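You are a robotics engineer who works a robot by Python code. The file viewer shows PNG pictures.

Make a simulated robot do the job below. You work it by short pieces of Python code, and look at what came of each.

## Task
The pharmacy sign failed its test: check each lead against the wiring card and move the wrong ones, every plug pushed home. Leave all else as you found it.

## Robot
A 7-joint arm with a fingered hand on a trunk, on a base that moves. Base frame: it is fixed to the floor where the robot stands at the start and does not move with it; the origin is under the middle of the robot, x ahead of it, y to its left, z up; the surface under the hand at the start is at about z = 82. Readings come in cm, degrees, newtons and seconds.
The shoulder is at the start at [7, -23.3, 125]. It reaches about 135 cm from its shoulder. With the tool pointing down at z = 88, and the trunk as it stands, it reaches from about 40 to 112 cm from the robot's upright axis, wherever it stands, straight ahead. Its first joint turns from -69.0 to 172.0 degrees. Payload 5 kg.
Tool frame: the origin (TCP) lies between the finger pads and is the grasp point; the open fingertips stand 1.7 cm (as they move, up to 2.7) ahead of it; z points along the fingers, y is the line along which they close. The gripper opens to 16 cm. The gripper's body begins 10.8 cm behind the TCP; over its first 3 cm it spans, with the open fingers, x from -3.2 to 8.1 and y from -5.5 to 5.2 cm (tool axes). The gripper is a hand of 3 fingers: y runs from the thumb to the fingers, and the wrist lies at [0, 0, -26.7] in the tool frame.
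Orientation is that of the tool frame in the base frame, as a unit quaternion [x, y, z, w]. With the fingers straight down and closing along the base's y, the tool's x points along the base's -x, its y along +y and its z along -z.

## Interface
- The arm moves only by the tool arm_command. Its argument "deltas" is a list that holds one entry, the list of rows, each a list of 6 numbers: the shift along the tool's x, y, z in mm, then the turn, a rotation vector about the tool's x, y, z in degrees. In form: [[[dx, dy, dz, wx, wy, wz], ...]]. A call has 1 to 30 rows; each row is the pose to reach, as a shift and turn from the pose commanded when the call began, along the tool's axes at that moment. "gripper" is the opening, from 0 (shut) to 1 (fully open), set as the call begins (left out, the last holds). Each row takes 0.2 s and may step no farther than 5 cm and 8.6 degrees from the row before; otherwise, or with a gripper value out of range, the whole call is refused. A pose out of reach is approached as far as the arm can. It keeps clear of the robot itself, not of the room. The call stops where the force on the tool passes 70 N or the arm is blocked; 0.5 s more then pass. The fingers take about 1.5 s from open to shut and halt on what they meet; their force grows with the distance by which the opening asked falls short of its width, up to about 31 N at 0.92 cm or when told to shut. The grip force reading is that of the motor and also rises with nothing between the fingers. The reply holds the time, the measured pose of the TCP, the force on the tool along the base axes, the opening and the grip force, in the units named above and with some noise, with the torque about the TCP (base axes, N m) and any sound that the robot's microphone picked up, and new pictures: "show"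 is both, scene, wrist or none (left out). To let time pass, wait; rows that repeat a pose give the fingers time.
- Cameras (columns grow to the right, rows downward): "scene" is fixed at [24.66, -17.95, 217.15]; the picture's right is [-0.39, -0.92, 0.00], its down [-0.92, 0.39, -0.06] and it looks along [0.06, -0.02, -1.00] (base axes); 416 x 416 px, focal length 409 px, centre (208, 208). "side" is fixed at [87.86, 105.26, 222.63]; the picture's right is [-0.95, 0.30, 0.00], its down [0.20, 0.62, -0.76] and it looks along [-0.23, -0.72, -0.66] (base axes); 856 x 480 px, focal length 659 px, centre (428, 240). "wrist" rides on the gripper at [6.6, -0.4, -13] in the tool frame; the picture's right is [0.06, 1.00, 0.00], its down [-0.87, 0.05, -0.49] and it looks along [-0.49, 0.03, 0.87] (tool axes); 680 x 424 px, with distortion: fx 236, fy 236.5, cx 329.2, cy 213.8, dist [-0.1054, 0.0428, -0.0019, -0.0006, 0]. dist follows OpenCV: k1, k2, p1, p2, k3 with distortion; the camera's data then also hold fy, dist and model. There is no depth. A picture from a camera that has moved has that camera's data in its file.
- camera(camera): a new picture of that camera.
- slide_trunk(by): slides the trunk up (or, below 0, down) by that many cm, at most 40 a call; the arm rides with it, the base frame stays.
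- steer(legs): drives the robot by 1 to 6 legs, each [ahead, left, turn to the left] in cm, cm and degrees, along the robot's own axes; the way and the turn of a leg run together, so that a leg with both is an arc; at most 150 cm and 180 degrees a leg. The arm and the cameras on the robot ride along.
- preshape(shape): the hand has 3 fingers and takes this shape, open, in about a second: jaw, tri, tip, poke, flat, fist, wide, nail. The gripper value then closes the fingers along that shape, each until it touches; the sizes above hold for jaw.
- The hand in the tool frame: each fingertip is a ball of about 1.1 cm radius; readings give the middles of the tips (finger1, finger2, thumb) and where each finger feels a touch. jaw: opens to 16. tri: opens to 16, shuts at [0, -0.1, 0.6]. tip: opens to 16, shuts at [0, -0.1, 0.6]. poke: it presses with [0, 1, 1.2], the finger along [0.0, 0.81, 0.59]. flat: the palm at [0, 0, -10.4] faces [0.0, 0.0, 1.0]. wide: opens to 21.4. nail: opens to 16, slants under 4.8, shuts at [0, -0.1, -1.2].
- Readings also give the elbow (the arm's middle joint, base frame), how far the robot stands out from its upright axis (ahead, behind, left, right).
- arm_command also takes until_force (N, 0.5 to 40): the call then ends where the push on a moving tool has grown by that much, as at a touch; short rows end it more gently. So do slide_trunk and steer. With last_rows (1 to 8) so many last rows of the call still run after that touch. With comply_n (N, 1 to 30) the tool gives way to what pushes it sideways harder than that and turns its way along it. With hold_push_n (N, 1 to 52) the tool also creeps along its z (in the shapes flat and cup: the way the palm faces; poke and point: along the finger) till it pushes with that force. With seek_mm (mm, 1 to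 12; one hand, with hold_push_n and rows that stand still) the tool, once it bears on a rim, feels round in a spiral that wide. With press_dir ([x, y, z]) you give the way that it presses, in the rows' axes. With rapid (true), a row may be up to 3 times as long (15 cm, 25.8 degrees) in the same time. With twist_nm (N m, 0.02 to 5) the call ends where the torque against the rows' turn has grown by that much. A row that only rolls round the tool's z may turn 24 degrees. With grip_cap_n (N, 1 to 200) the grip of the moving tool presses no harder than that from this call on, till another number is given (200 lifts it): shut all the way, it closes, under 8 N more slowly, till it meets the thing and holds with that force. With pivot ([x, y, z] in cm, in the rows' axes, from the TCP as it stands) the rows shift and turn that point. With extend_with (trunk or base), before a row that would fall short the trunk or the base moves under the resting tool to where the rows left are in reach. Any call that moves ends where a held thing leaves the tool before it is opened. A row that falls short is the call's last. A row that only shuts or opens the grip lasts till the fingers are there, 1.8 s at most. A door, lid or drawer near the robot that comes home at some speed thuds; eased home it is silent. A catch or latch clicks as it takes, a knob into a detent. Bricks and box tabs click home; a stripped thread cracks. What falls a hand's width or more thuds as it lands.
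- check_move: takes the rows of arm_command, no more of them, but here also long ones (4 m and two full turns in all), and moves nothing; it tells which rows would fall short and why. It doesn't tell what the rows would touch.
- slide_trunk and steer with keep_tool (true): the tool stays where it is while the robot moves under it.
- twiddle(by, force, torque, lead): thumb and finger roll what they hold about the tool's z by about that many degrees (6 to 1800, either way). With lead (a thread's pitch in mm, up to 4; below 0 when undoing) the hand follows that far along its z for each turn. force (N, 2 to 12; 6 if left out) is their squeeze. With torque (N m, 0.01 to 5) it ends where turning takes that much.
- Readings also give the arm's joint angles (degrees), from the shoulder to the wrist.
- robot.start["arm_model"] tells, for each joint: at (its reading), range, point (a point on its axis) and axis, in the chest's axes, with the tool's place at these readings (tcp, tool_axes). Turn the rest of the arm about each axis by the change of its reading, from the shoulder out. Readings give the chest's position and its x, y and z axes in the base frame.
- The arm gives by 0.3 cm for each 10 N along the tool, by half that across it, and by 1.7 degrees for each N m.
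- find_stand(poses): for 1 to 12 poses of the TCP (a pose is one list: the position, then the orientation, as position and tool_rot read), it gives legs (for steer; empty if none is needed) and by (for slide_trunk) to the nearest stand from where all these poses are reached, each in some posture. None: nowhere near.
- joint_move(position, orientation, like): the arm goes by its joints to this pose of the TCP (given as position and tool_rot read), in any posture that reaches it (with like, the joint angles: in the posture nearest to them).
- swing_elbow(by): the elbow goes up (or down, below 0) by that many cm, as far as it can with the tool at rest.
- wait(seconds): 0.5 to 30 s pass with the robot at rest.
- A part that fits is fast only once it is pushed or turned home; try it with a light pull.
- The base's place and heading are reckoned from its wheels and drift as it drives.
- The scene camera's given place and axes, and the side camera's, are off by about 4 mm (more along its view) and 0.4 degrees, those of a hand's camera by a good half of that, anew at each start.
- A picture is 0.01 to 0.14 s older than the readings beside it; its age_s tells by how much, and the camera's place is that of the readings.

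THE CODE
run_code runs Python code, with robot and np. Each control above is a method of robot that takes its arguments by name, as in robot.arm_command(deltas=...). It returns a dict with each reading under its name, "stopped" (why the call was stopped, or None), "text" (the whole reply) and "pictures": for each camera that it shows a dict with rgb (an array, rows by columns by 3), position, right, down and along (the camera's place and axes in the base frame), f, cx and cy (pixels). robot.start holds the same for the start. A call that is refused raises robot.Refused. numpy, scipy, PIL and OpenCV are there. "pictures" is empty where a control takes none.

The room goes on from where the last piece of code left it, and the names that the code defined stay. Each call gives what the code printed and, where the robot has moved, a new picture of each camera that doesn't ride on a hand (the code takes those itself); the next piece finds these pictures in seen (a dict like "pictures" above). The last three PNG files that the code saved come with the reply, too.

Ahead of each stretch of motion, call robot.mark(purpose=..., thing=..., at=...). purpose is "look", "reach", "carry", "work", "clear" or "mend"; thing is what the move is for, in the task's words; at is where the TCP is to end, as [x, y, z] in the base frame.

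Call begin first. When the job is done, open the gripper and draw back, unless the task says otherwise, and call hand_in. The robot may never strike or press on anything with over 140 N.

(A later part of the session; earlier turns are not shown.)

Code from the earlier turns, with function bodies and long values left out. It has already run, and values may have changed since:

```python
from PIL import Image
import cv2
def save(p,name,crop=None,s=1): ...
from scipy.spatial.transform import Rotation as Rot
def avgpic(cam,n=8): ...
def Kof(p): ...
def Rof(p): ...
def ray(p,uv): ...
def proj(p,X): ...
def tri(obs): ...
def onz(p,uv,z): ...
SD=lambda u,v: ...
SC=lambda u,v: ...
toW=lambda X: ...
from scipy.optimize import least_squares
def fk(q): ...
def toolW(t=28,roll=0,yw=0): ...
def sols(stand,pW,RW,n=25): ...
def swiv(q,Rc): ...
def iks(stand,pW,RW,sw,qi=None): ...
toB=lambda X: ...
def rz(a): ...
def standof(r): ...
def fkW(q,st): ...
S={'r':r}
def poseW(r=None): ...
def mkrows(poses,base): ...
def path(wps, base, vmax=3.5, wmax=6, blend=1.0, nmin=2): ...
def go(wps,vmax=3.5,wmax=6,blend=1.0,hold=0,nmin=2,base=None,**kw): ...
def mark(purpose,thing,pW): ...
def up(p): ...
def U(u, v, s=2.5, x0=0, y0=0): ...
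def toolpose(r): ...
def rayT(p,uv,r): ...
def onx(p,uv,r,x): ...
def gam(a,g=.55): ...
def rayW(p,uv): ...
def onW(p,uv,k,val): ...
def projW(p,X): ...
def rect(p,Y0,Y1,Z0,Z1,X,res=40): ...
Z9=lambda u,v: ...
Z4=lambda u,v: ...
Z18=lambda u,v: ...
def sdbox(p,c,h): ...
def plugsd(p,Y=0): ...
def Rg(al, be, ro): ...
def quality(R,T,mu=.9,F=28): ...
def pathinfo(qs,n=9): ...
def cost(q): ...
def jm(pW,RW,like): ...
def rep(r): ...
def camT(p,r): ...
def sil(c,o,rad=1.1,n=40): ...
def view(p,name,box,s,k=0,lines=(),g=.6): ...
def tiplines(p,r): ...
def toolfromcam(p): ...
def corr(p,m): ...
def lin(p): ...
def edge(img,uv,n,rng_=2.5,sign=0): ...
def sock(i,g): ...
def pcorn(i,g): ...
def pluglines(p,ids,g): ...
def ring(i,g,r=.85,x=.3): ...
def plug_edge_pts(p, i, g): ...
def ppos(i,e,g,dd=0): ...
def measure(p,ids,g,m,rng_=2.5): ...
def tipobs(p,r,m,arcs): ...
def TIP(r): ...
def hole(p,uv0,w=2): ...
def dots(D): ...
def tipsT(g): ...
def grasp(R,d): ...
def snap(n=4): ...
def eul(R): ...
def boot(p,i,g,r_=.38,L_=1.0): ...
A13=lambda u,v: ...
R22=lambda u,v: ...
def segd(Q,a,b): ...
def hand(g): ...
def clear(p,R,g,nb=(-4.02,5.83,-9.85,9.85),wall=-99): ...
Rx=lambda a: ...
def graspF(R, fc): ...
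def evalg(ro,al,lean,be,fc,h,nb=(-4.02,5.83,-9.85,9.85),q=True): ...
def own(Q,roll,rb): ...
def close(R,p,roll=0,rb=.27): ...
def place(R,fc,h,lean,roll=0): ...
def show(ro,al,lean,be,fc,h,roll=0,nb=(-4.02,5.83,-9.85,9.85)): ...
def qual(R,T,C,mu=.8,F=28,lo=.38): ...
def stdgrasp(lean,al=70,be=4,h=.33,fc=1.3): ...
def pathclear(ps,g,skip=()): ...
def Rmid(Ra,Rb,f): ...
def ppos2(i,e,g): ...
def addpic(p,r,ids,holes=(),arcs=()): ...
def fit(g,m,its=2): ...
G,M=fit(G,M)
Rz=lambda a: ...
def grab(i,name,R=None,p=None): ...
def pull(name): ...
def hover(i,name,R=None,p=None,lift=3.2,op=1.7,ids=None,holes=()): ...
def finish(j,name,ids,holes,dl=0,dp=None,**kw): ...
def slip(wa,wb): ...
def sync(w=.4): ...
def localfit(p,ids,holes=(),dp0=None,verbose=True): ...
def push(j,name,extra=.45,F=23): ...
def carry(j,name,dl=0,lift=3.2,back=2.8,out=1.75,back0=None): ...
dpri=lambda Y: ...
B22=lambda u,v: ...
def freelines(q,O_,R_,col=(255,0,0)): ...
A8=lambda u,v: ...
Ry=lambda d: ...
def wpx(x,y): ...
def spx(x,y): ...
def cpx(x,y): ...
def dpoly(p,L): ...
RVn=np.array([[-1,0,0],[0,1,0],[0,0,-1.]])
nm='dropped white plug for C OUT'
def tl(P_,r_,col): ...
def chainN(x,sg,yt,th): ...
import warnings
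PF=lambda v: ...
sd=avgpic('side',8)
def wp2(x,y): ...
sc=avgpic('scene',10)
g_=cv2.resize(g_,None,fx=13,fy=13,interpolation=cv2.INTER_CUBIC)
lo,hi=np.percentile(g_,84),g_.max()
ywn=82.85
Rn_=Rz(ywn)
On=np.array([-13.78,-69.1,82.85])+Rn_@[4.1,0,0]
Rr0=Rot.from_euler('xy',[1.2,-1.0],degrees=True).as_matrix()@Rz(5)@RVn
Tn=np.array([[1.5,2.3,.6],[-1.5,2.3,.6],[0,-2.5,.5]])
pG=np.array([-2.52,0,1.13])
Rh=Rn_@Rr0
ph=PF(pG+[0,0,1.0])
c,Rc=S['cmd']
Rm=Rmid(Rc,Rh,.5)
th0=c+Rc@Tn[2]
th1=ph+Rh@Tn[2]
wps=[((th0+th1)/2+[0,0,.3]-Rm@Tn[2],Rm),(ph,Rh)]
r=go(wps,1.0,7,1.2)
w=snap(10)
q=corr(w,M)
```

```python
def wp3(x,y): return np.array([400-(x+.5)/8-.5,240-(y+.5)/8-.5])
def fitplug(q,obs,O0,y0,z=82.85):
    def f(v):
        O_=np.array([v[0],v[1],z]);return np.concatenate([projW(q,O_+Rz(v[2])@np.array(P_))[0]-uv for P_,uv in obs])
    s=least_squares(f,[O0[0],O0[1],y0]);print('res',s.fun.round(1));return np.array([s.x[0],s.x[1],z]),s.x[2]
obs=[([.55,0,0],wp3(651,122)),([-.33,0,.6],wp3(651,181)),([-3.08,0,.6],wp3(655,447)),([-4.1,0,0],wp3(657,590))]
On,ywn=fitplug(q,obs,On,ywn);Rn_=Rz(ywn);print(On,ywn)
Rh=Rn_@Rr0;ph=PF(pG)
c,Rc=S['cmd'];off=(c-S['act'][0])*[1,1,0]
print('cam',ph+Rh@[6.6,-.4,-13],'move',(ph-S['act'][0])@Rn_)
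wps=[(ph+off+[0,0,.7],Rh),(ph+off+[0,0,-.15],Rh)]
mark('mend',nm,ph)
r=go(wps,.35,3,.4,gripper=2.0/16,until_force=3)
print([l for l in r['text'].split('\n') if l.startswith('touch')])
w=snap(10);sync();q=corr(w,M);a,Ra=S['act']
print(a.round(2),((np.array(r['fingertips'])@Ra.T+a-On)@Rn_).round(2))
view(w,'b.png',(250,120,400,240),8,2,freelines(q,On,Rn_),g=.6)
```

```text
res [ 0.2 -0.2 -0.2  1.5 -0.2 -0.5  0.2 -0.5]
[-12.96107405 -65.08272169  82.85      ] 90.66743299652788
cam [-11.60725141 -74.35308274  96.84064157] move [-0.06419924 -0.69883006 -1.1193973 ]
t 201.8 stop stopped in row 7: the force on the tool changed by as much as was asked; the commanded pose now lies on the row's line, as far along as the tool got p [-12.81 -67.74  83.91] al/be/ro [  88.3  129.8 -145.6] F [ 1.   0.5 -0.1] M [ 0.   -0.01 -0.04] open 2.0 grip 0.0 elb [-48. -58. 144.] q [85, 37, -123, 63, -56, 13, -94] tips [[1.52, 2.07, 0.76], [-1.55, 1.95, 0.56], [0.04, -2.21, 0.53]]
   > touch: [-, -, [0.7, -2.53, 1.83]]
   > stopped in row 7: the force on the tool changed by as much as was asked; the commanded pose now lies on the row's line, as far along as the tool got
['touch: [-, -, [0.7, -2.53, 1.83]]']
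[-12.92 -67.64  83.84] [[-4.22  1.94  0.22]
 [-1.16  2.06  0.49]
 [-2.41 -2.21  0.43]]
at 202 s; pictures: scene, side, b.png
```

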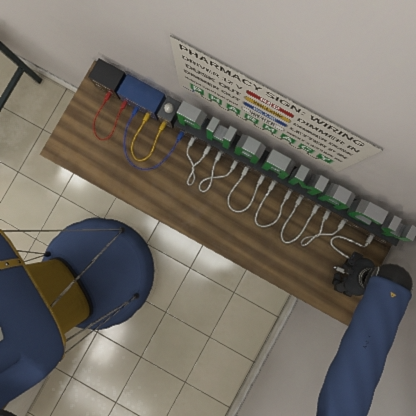

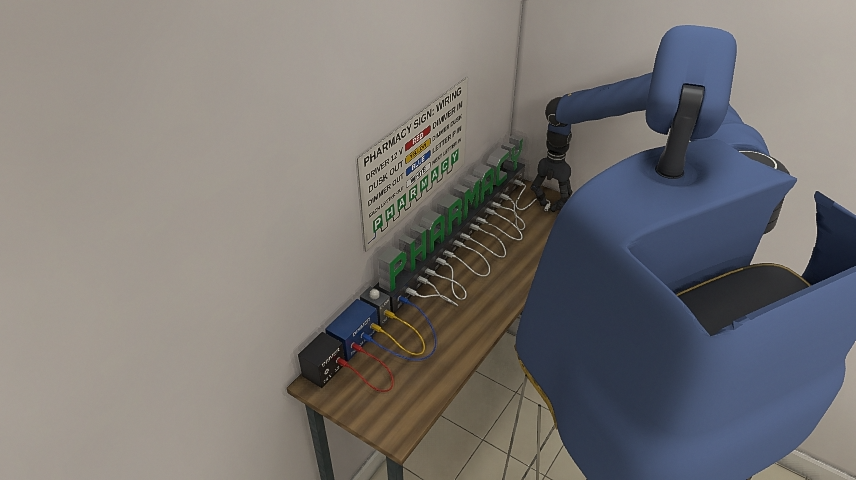

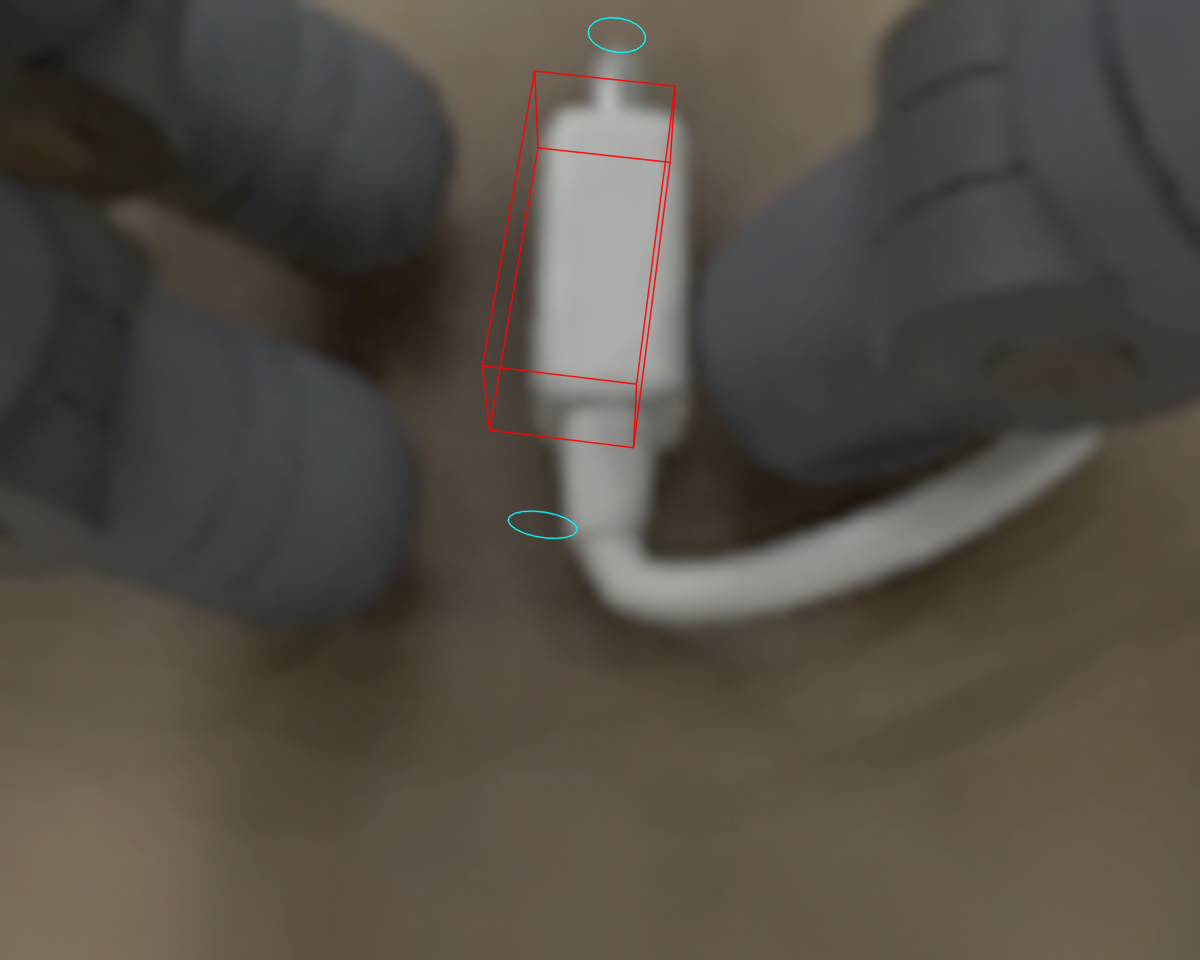

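```python
c,Rc=S['cmd']
piv=c+Rc@np.array([0,-2.4,1.8])
Qp=Rn_@Rot.from_euler('xyz',[-1.4,.8,2.5],degrees=True).as_matrix()@Rn_.T
Rn=Qp@Rc;cn=piv+Qp@(c-piv)
print(((Tn@Rn.T+cn-On)@Rn_).round(2))
mark('mend',nm,cn)
r=go([(cn,Rn)],vmax=.5,wmax=2.5,nmin=2,hold_push_n=4)
r=rep(robot.arm_command(deltas=[[[0]*6]],gripper=0,grip_cap_n=12))
w=snap(10);S['wg']=w;q=corr(w,M);S['cmd']=None;sync()
a,Ra=S['act'];print(a.round(2),((np.array(r['fingertips'])@Ra.T+a-On)@Rn_).round(2))
view(w,'b.png',(250,130,400,250),8,2,g=.6)
```

```text
[[-4.4   2.11  0.3 ]
 [-1.43  2.48  0.32]
 [-2.32 -2.47  0.46]]
t 202.8 stop None p [-12.9  -67.83  83.86] al/be/ro [ 89.4  74.8 156.7] F [-0.6  1.   4. ] M [ 0.    0.02 -0.01] open 1.99 grip 0.0 elb [-48. -59. 144.] q [85, 38, -123, 64, -54, 11, -96] tips [[1.52, 2.08, 0.61], [-1.55, 1.95, 0.56], [0.04, -2.21, 0.53]]
   > touch: [[2.1, 1.8, 1.82], [-0.96, 1.74, 1.87], [0.69, -2.43, 1.92]]
t 203.4 stop None p [-12.83 -67.82  83.89] al/be/ro [ 89.2  58.9 140.8] F [ 0.4 -0.   6.3] M [-0.03 -0.03  0.04] open 0.64 grip 0.0 elb [-49. -58. 144.] q [85, 38, -123, 64, -54, 11, -96] tips [[1.51, 1.39, 0.6], [-1.49, 1.36, 0.69], [0.01, -1.63, 0.52]]
   > mean force: [0.16, -0.14, 4.34]
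   > touch: [-, [-1.09, 0.89, 1.42], [0.4, -1.47, 1.51]]
[-12.94 -67.71  83.9 ] [[-4.31  1.18  0.43]
 [-1.33  1.55  0.36]
 [-2.42 -1.61  0.54]]
at 203 s; pictures: scene, side, b.png
```

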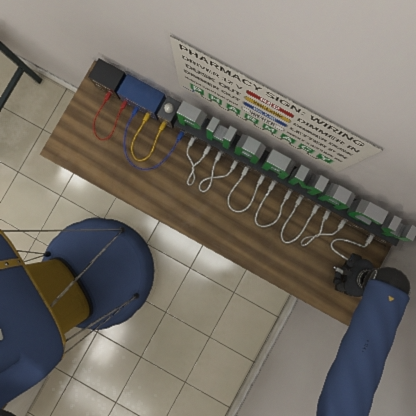

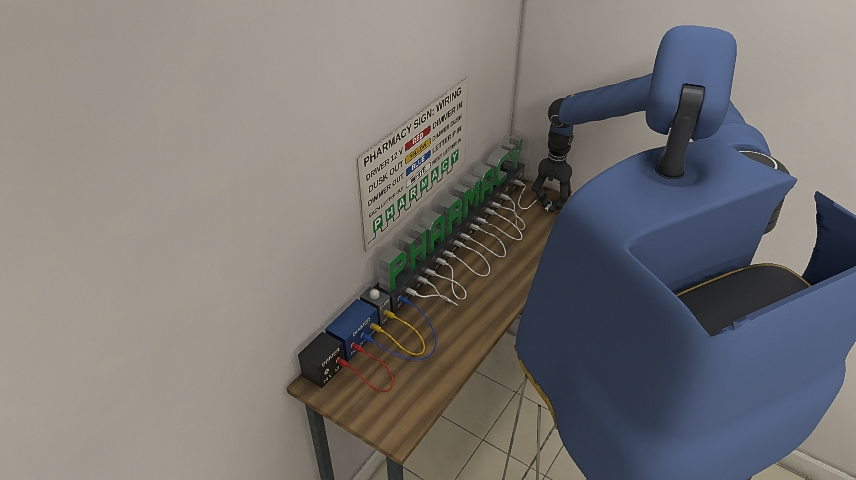

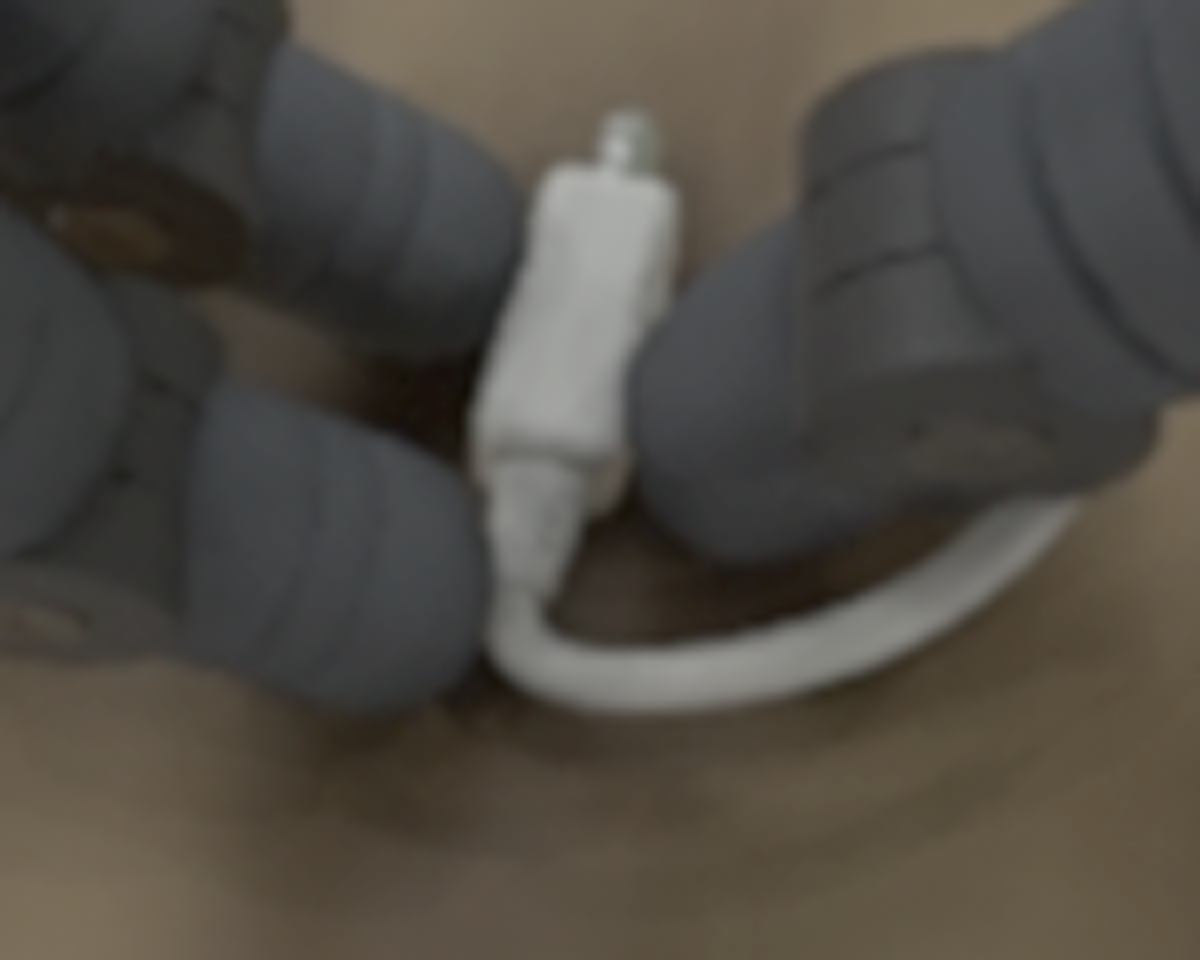

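```python
w=snap(12);S['wg']=w;q=corr(w,M)
view(w,'a.png',(250,130,400,250),8,2,g=.6)
view(w,'b.png',(295,160,365,230),14,2,g=.8)
```

```text
at 203 s; pictures: a.png, b.png
```

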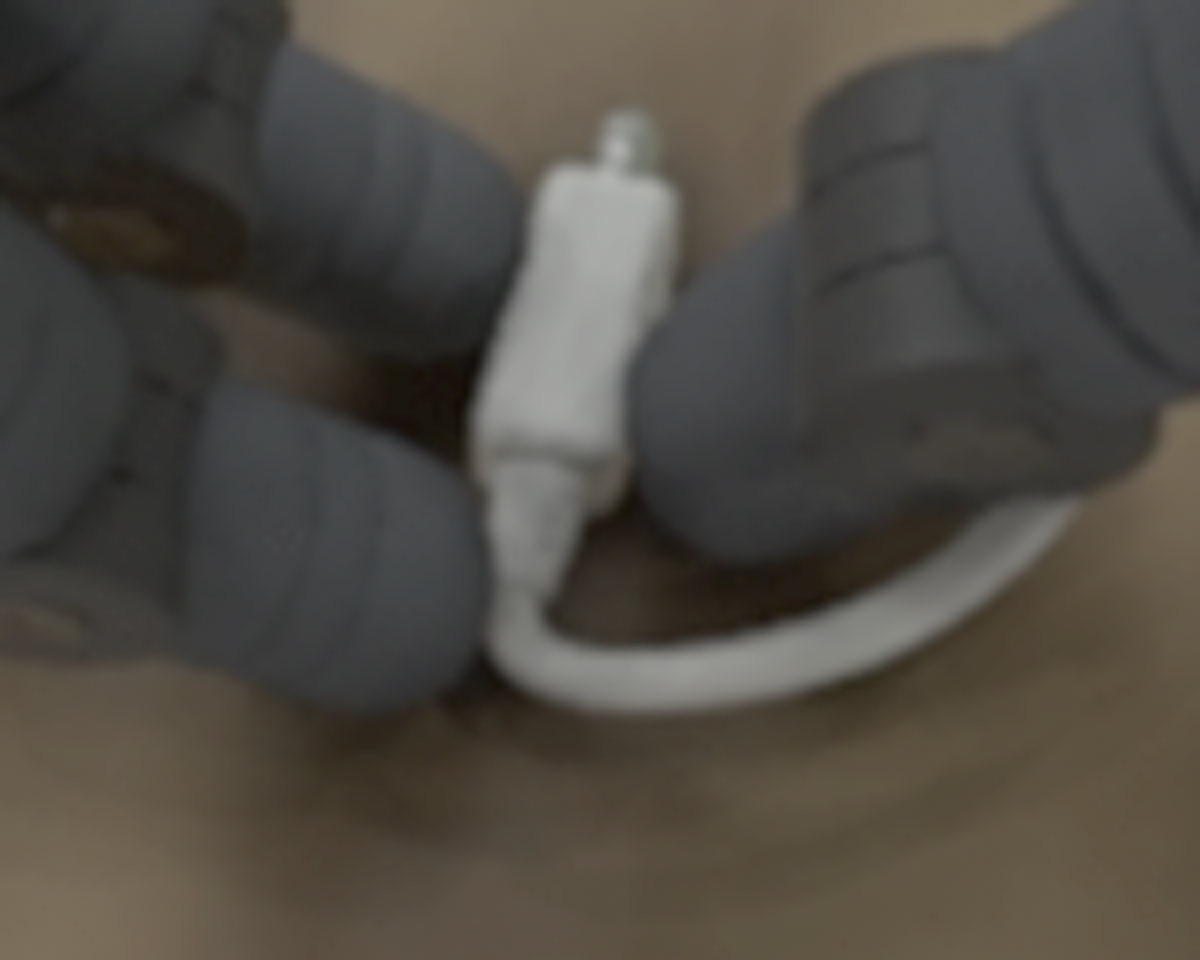

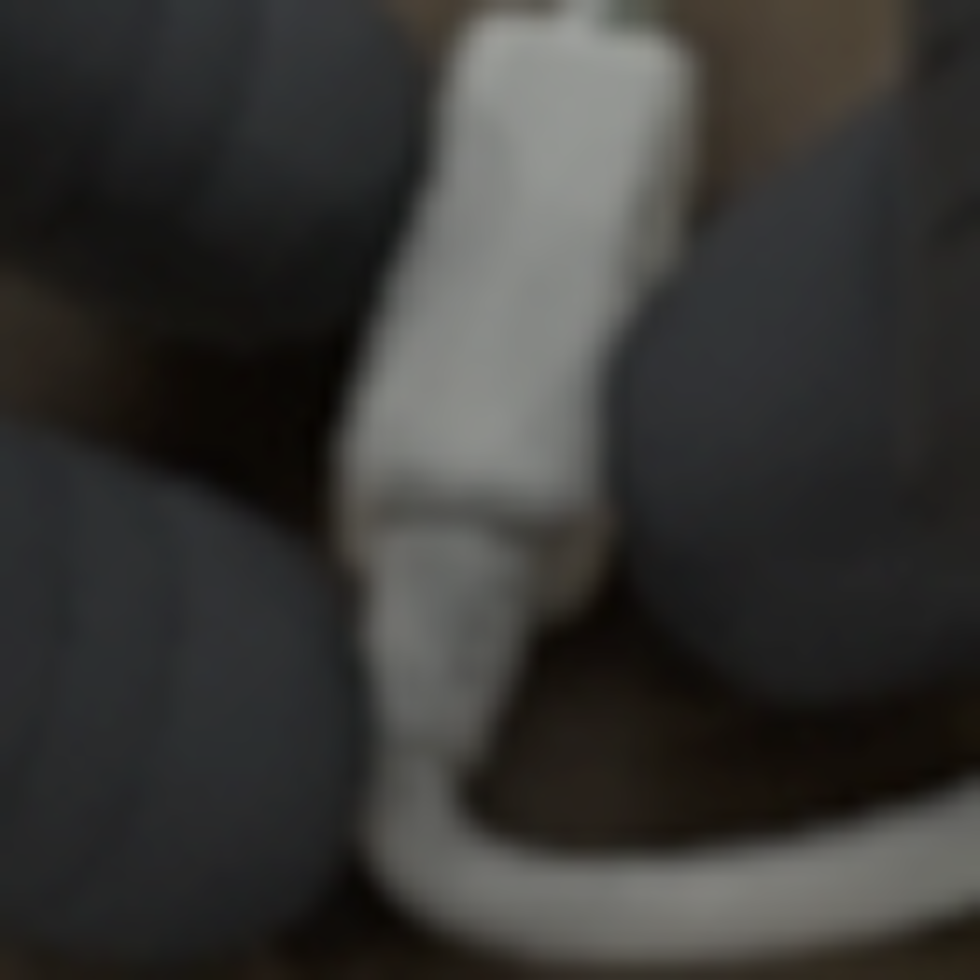

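```python
r=rep(robot.arm_command(deltas=[[[0]*6]]*1,gripper=0,grip_cap_n=15))
w=snap(10);S['wg']=w;q=corr(w,M)
view(w,'a.png',(250,130,400,250),8,2,g=.6)
```

```text
t 204.2 stop None p [-12.87 -67.84  83.85] al/be/ro [ 89.3  65.4 147.3] F [ 0.  -0.6  4.3] M [ 0.01 -0.01  0.01] open 0.54 grip 15.2 elb [-48. -58. 144.] q [85, 38, -123, 64, -54, 11, -96] tips [[1.49, 1.22, 0.59], [-1.54, 1.32, 0.55], [-0.05, -1.37, 0.51]]
   > mean force: [0.36, 0.09, 4.77]
   > touch: [[1.33, 0.54, 1.06], [-1.25, 0.58, 0.75], [-0.03, -0.48, 0.61]]
at 205 s; pictures: scene, side, a.png
```

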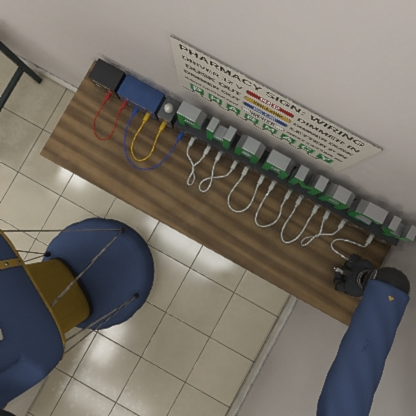

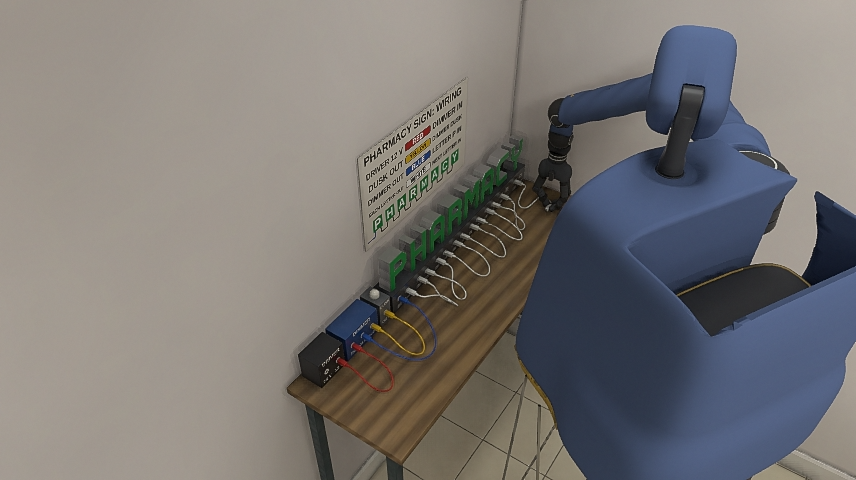

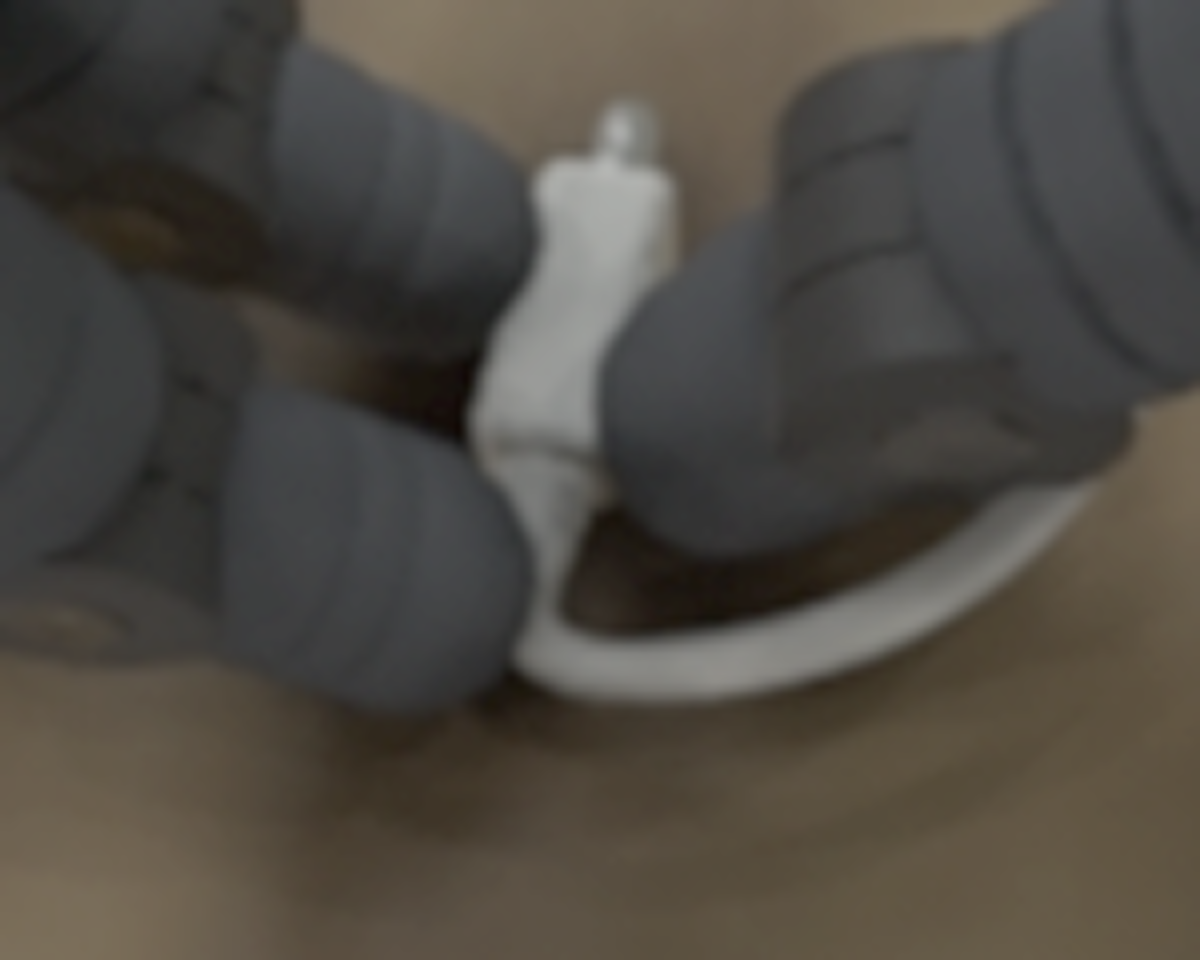

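```python
def wp4(x,y): return np.array([400-(x+.5)/8-.5,250-(y+.5)/8-.5])
obs=[([.55,0,0],wp4(630,110)),([-.33,0,.6],wp4(606,162)),([-3.08,0,.6],wp4(540,432)),([-4.1,0,0],wp4(537,590))]
a,Ra=S['act'];print(a)
On,ywn=fitplug(q,obs,On,ywn,z=a[2]-1.22);Rn_=Rz(ywn);print(On,ywn)
S['rel']=(Rz(-ywn)@(a-On),Rz(-ywn)@Ra);rel,Rr=S['rel'];print(rel.round(2),Rr.round(3));print((np.array(r['fingertips'])@Rr.T+rel).round(2))
view(w,'a.png',(250,130,400,250),8,2,freelines(q,On,Rn_),g=.6)
S['cmd']=None;sync();c,Rc=S['cmd']
B0=np.array([-2.2,-69.2,86.4])
def atboot(b,ps_): return (np.array(b,float)+Rz(ps_)@(rel+[4.1,0,0]),Rz(ps_)@Rr)
wps=[(c+[0,0,2.6],Rc),atboot([-14,-65,89],70),atboot([-15,-56,90],22),atboot([-12.5,-49.8,90],-25)]
ps=path(wps,S['cmd'],1.9,8,2.5);print(len(ps))
bo=np.array([p-R@Rr.T@(rel+[4.1,0,0]) for p,R in ps]);print(np.c_[bo,np.linalg.norm(bo-B0,axis=1),pathclear(ps,.5,skip=(13,))].round(1))
print(robot.check_move(deltas=[np.round(mkrows(ps,S['cmd']),3).tolist()])['text'])
```

```text
[-12.9859751  -67.72612685  83.86222259]
res [ 0.7 -0.3 -0.5  1.  -1.4 -0.9  1.2  0.4]
[-13.12325102 -64.96939363  82.64222259] 91.08729701141661
[-2.76 -0.08  1.22] [[-0.992 -0.125  0.009]
 [-0.125  0.992 -0.005]
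 [-0.008 -0.006 -1.   ]]
[[-4.38  0.94  0.61]
 [-1.39  1.41  0.67]
 [-2.53 -1.44  0.72]]
21
[[-13.  -69.1  83.4  11.3   0.9   7.6   5.2   4.4   2. ]
 [-13.1 -69.   84.4  11.    1.9   7.6   5.7   5.    2.1]
 [-13.2 -68.5  85.5  11.    3.    7.9   6.3   5.8   2.5]
 [-13.4 -67.7  86.5  11.3   4.    8.2   7.1   6.6   3.3]
 [-13.6 -66.6  87.5  11.8   5.    8.7   8.    7.5   4.3]
 [-13.9 -65.4  88.5  12.5   5.9   9.2   9.    8.5   5.5]
 [-14.1 -64.1  89.   13.2   6.5   9.5   9.7   9.2   6.9]
 [-14.3 -62.8  89.3  14.    6.7   9.8   9.8   9.2   8.4]
 [-14.5 -61.4  89.4  14.9   6.9  10.2   9.9   9.2  10. ]
 [-14.7 -60.   89.6  15.8   7.   10.8  10.1   9.3  11.8]
 [-14.8 -58.5  89.7  16.8   7.2  11.3  10.5   9.5  13.7]
 [-14.9 -57.1  89.9  17.9   7.4  11.6  10.8   9.9  15.5]
 [-14.8 -55.8  90.   18.7   7.5  11.8  11.1  10.1  16.2]
 [-14.6 -54.8  90.   19.3   7.5  11.9  10.7   9.6  16.8]
 [-14.2 -53.9  90.   19.8   7.5  12.   10.2   9.2  17.4]
 [-13.9 -53.   90.   20.3   7.5  12.1   9.8   8.8  18. ]
 [-13.6 -52.2  90.   20.8   7.5  11.8   9.3   8.3  18.6]
 [-13.3 -51.5  90.   21.2   7.5  11.4   8.9   7.9  19.2]
 [-13.  -50.8  90.   21.6   7.5  11.    8.6   7.6  19.8]
 [-12.7 -50.3  90.   22.    7.5  10.5   8.3   7.3  20.4]
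 [-12.5 -49.8  90.   22.3   7.5   9.9   8.1   7.1  20.9]]
every row is in reach
fingertips at the last pose, as now bent (base frame): [[10.1, -42.3, 90.5], [11.3, -45.1, 90.5], [8.3, -44.6, 90.7]]
at 205 s; pictures: scene, side, a.png
```

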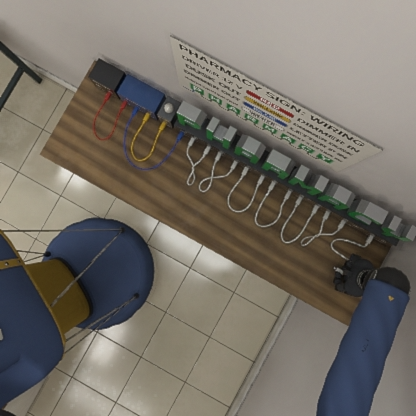

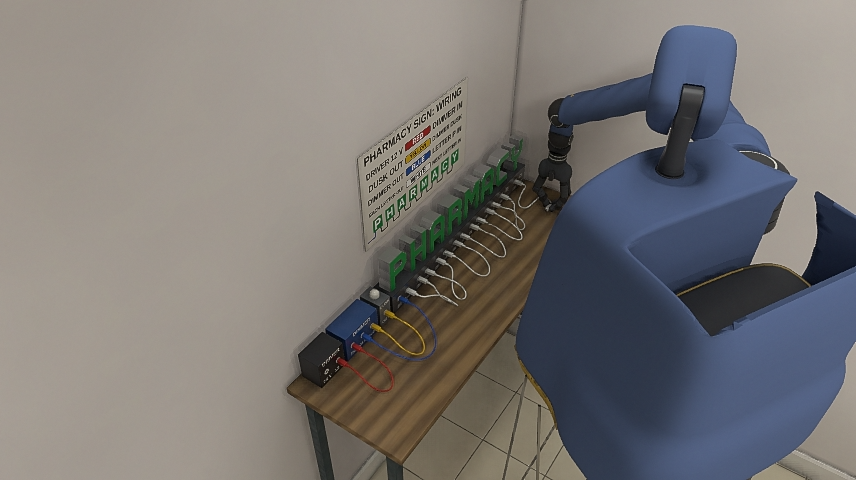

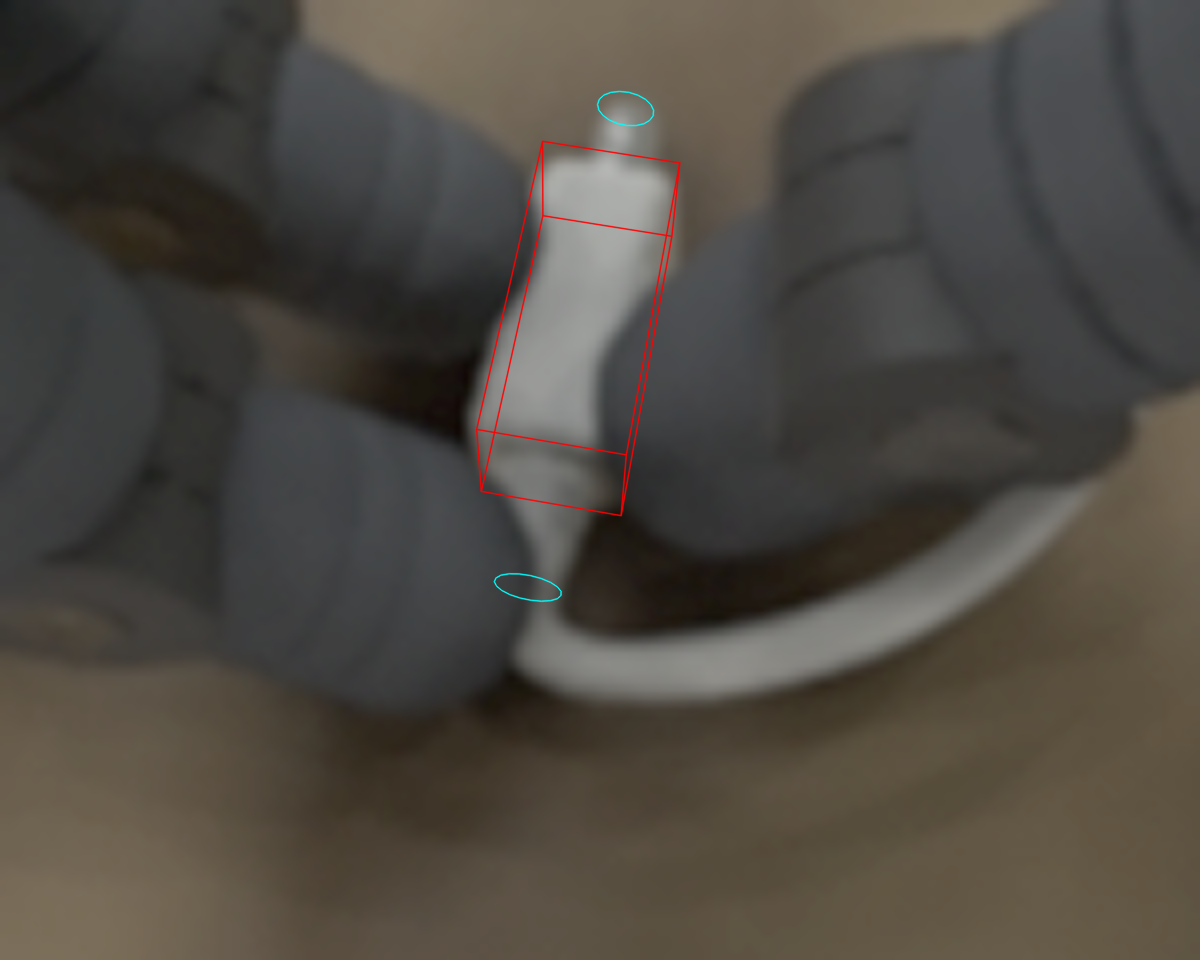

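```python
nm='white lead to C OUT'
mark('carry',nm,wps[-1][0])
r=go(wps,1.9,8,2.5)
w=snap(8);sync();sh,cc=slip(S['wg'],w);print('slip',sh,cc)
a,Ra=S['act'];q=corr(w,M);Rpl=Ra@Rr.T;Opl=a-Rpl@rel
view(w,'a.png',(250,130,400,250),8,2,freelines(q,Opl,Rpl),g=.6)
view(w,'c.png',(0,0,680,424),2,2)
sc=avgpic('scene',6);view(sc,'b.png',(280,190,400,300),8,0)
```

```text
t 209.9 stop None p [-10.99 -50.45  91.16] al/be/ro [ 89.3 -73.2 124.8] F [-1.3 -0.1 -0.8] M [-0.03 -0.02  0.04] open 0.21 grip 14.9 elb [-51. -59. 141.] q [80, 41, -101, 86, -72, -8, 33] tips [[1.5, 0.83, 0.48], [-1.52, 1.02, 0.58], [0.0, -0.68, 0.19]]
   > touch: [[1.08, 0.49, 1.47], [-1.07, 0.66, 1.52], [-0.21, -0.23, 1.01]]
   act-cmd [-0.01 -0.07 -0.17] [-0.2  0.1 -0.3]
slip [-5.  4.] 0.24933156371116638
at 210 s; pictures: scene, side, a.png, c.png, b.png
```

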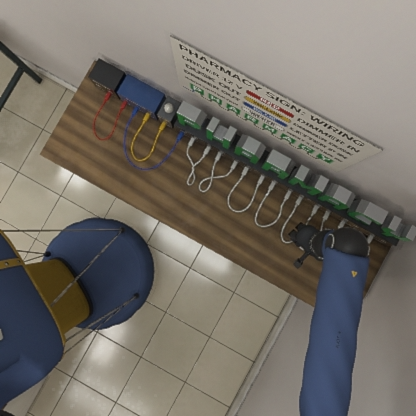

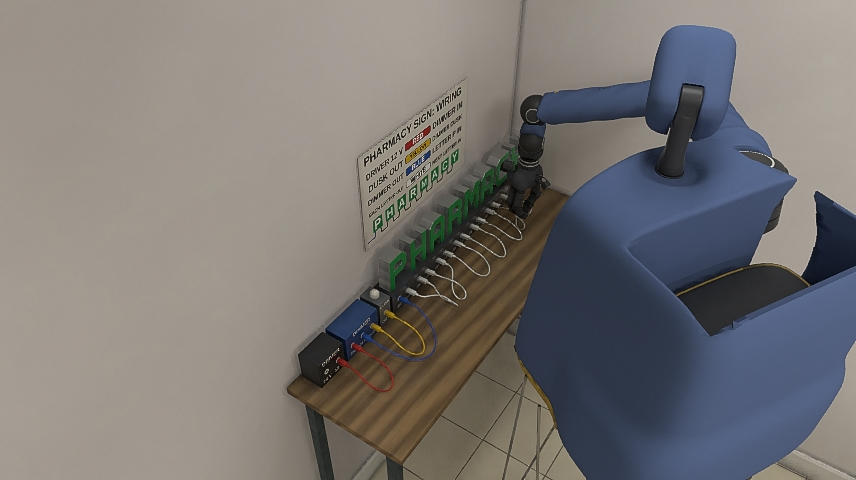

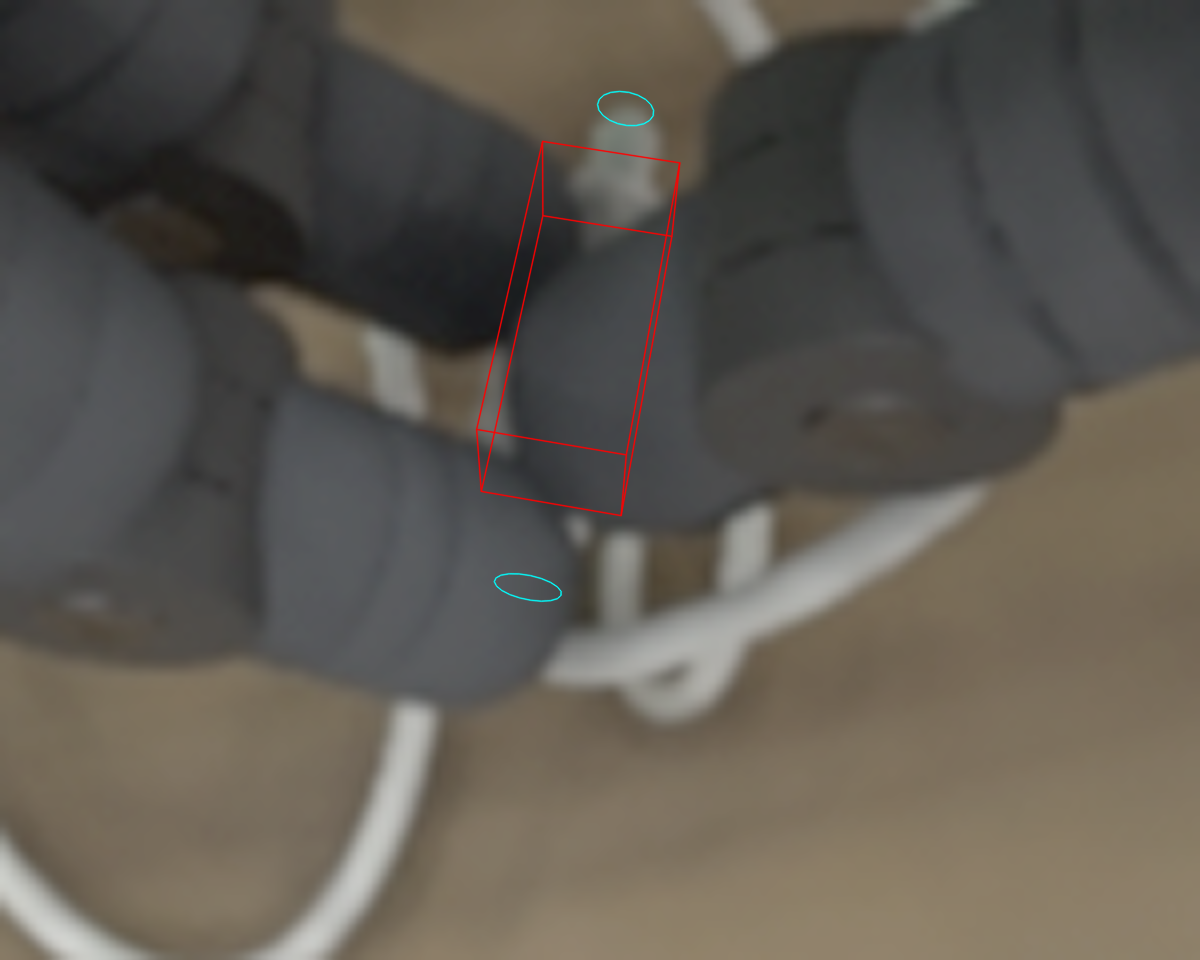

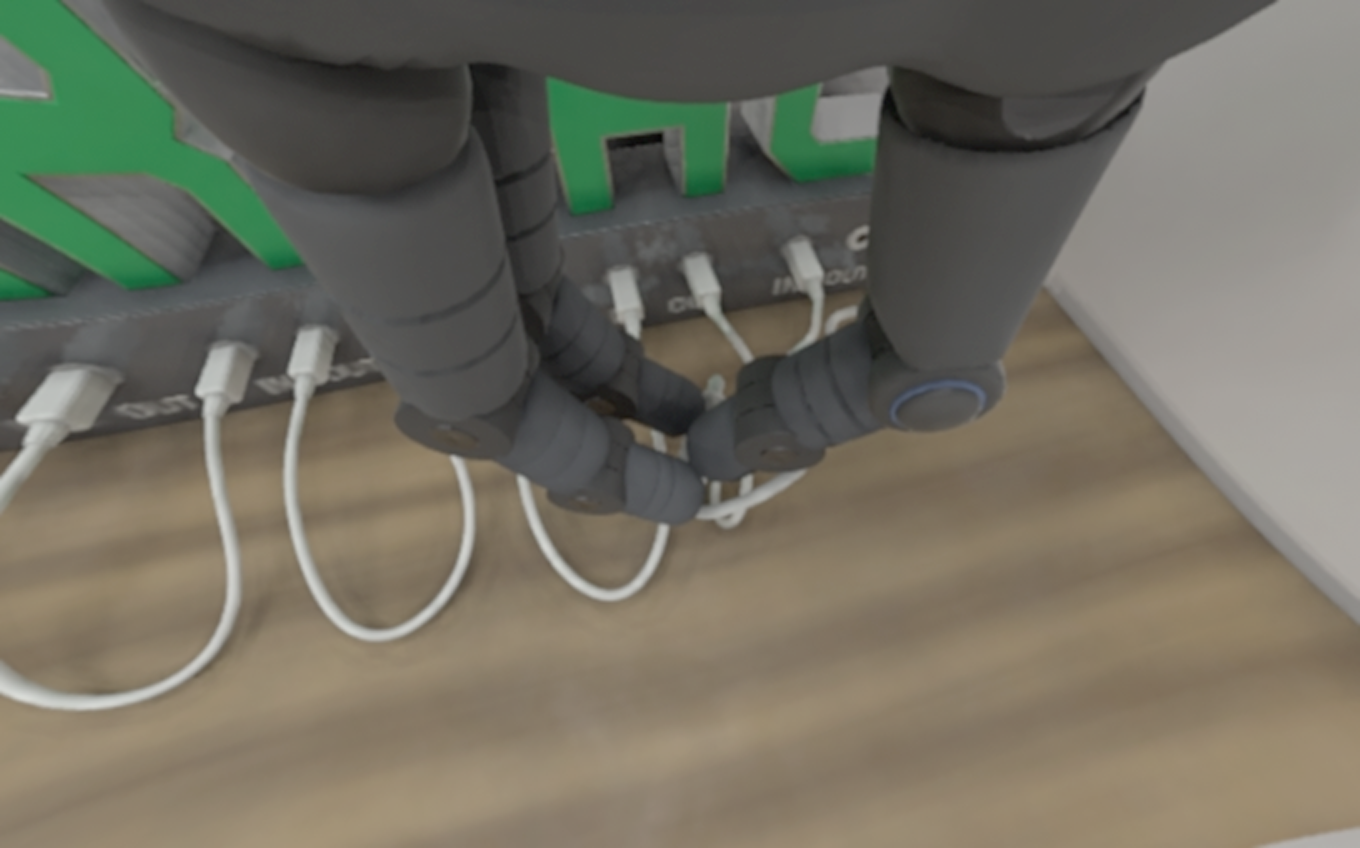

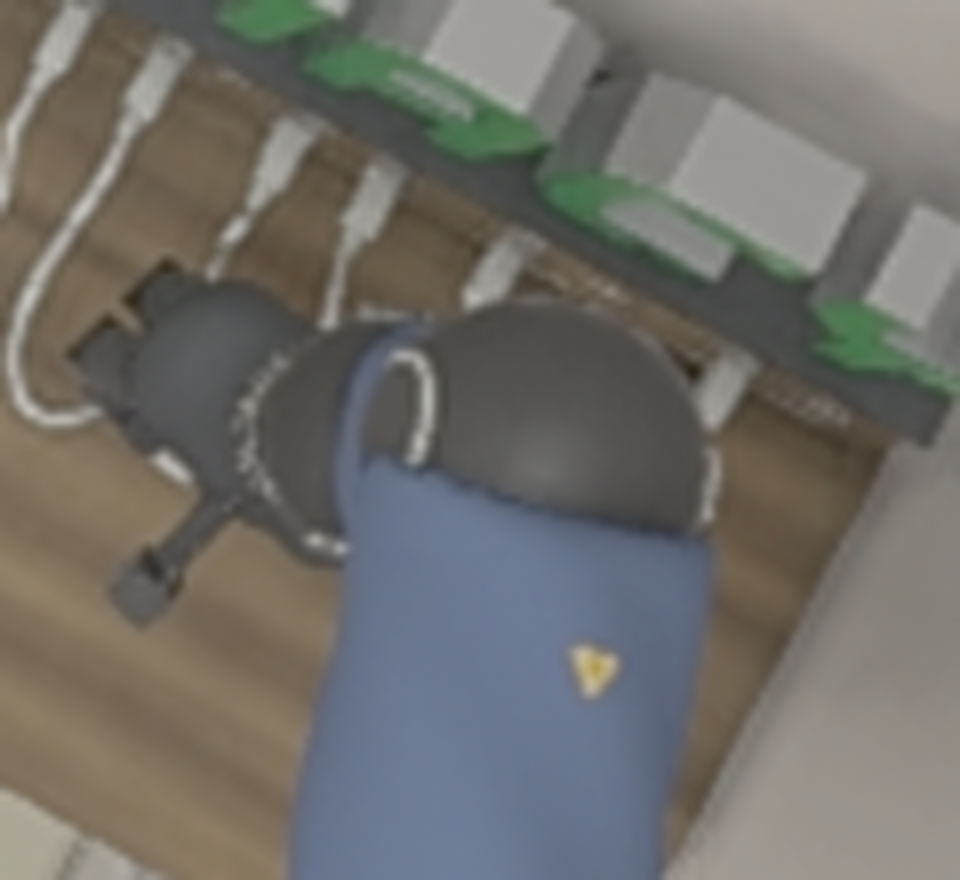

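```python
wA=w
x=robot.camera(camera='wrist');print(x['text'],x['taken'])
w=snap(16);q=corr(w,M)
print(slip(wA,w))
view(w,'a.png',(290,160,370,245),12,2,g=.6)
view(wA,'b.png',(290,160,370,245),12,2,g=.6)
sd=avgpic('side',12);view(sd,'c.png',(495,180,555,235),18,0)
```

```text
taken 
(array([0., 0.]), 0.9996798634529114)
at 210 s; pictures: a.png, b.png, c.png
```

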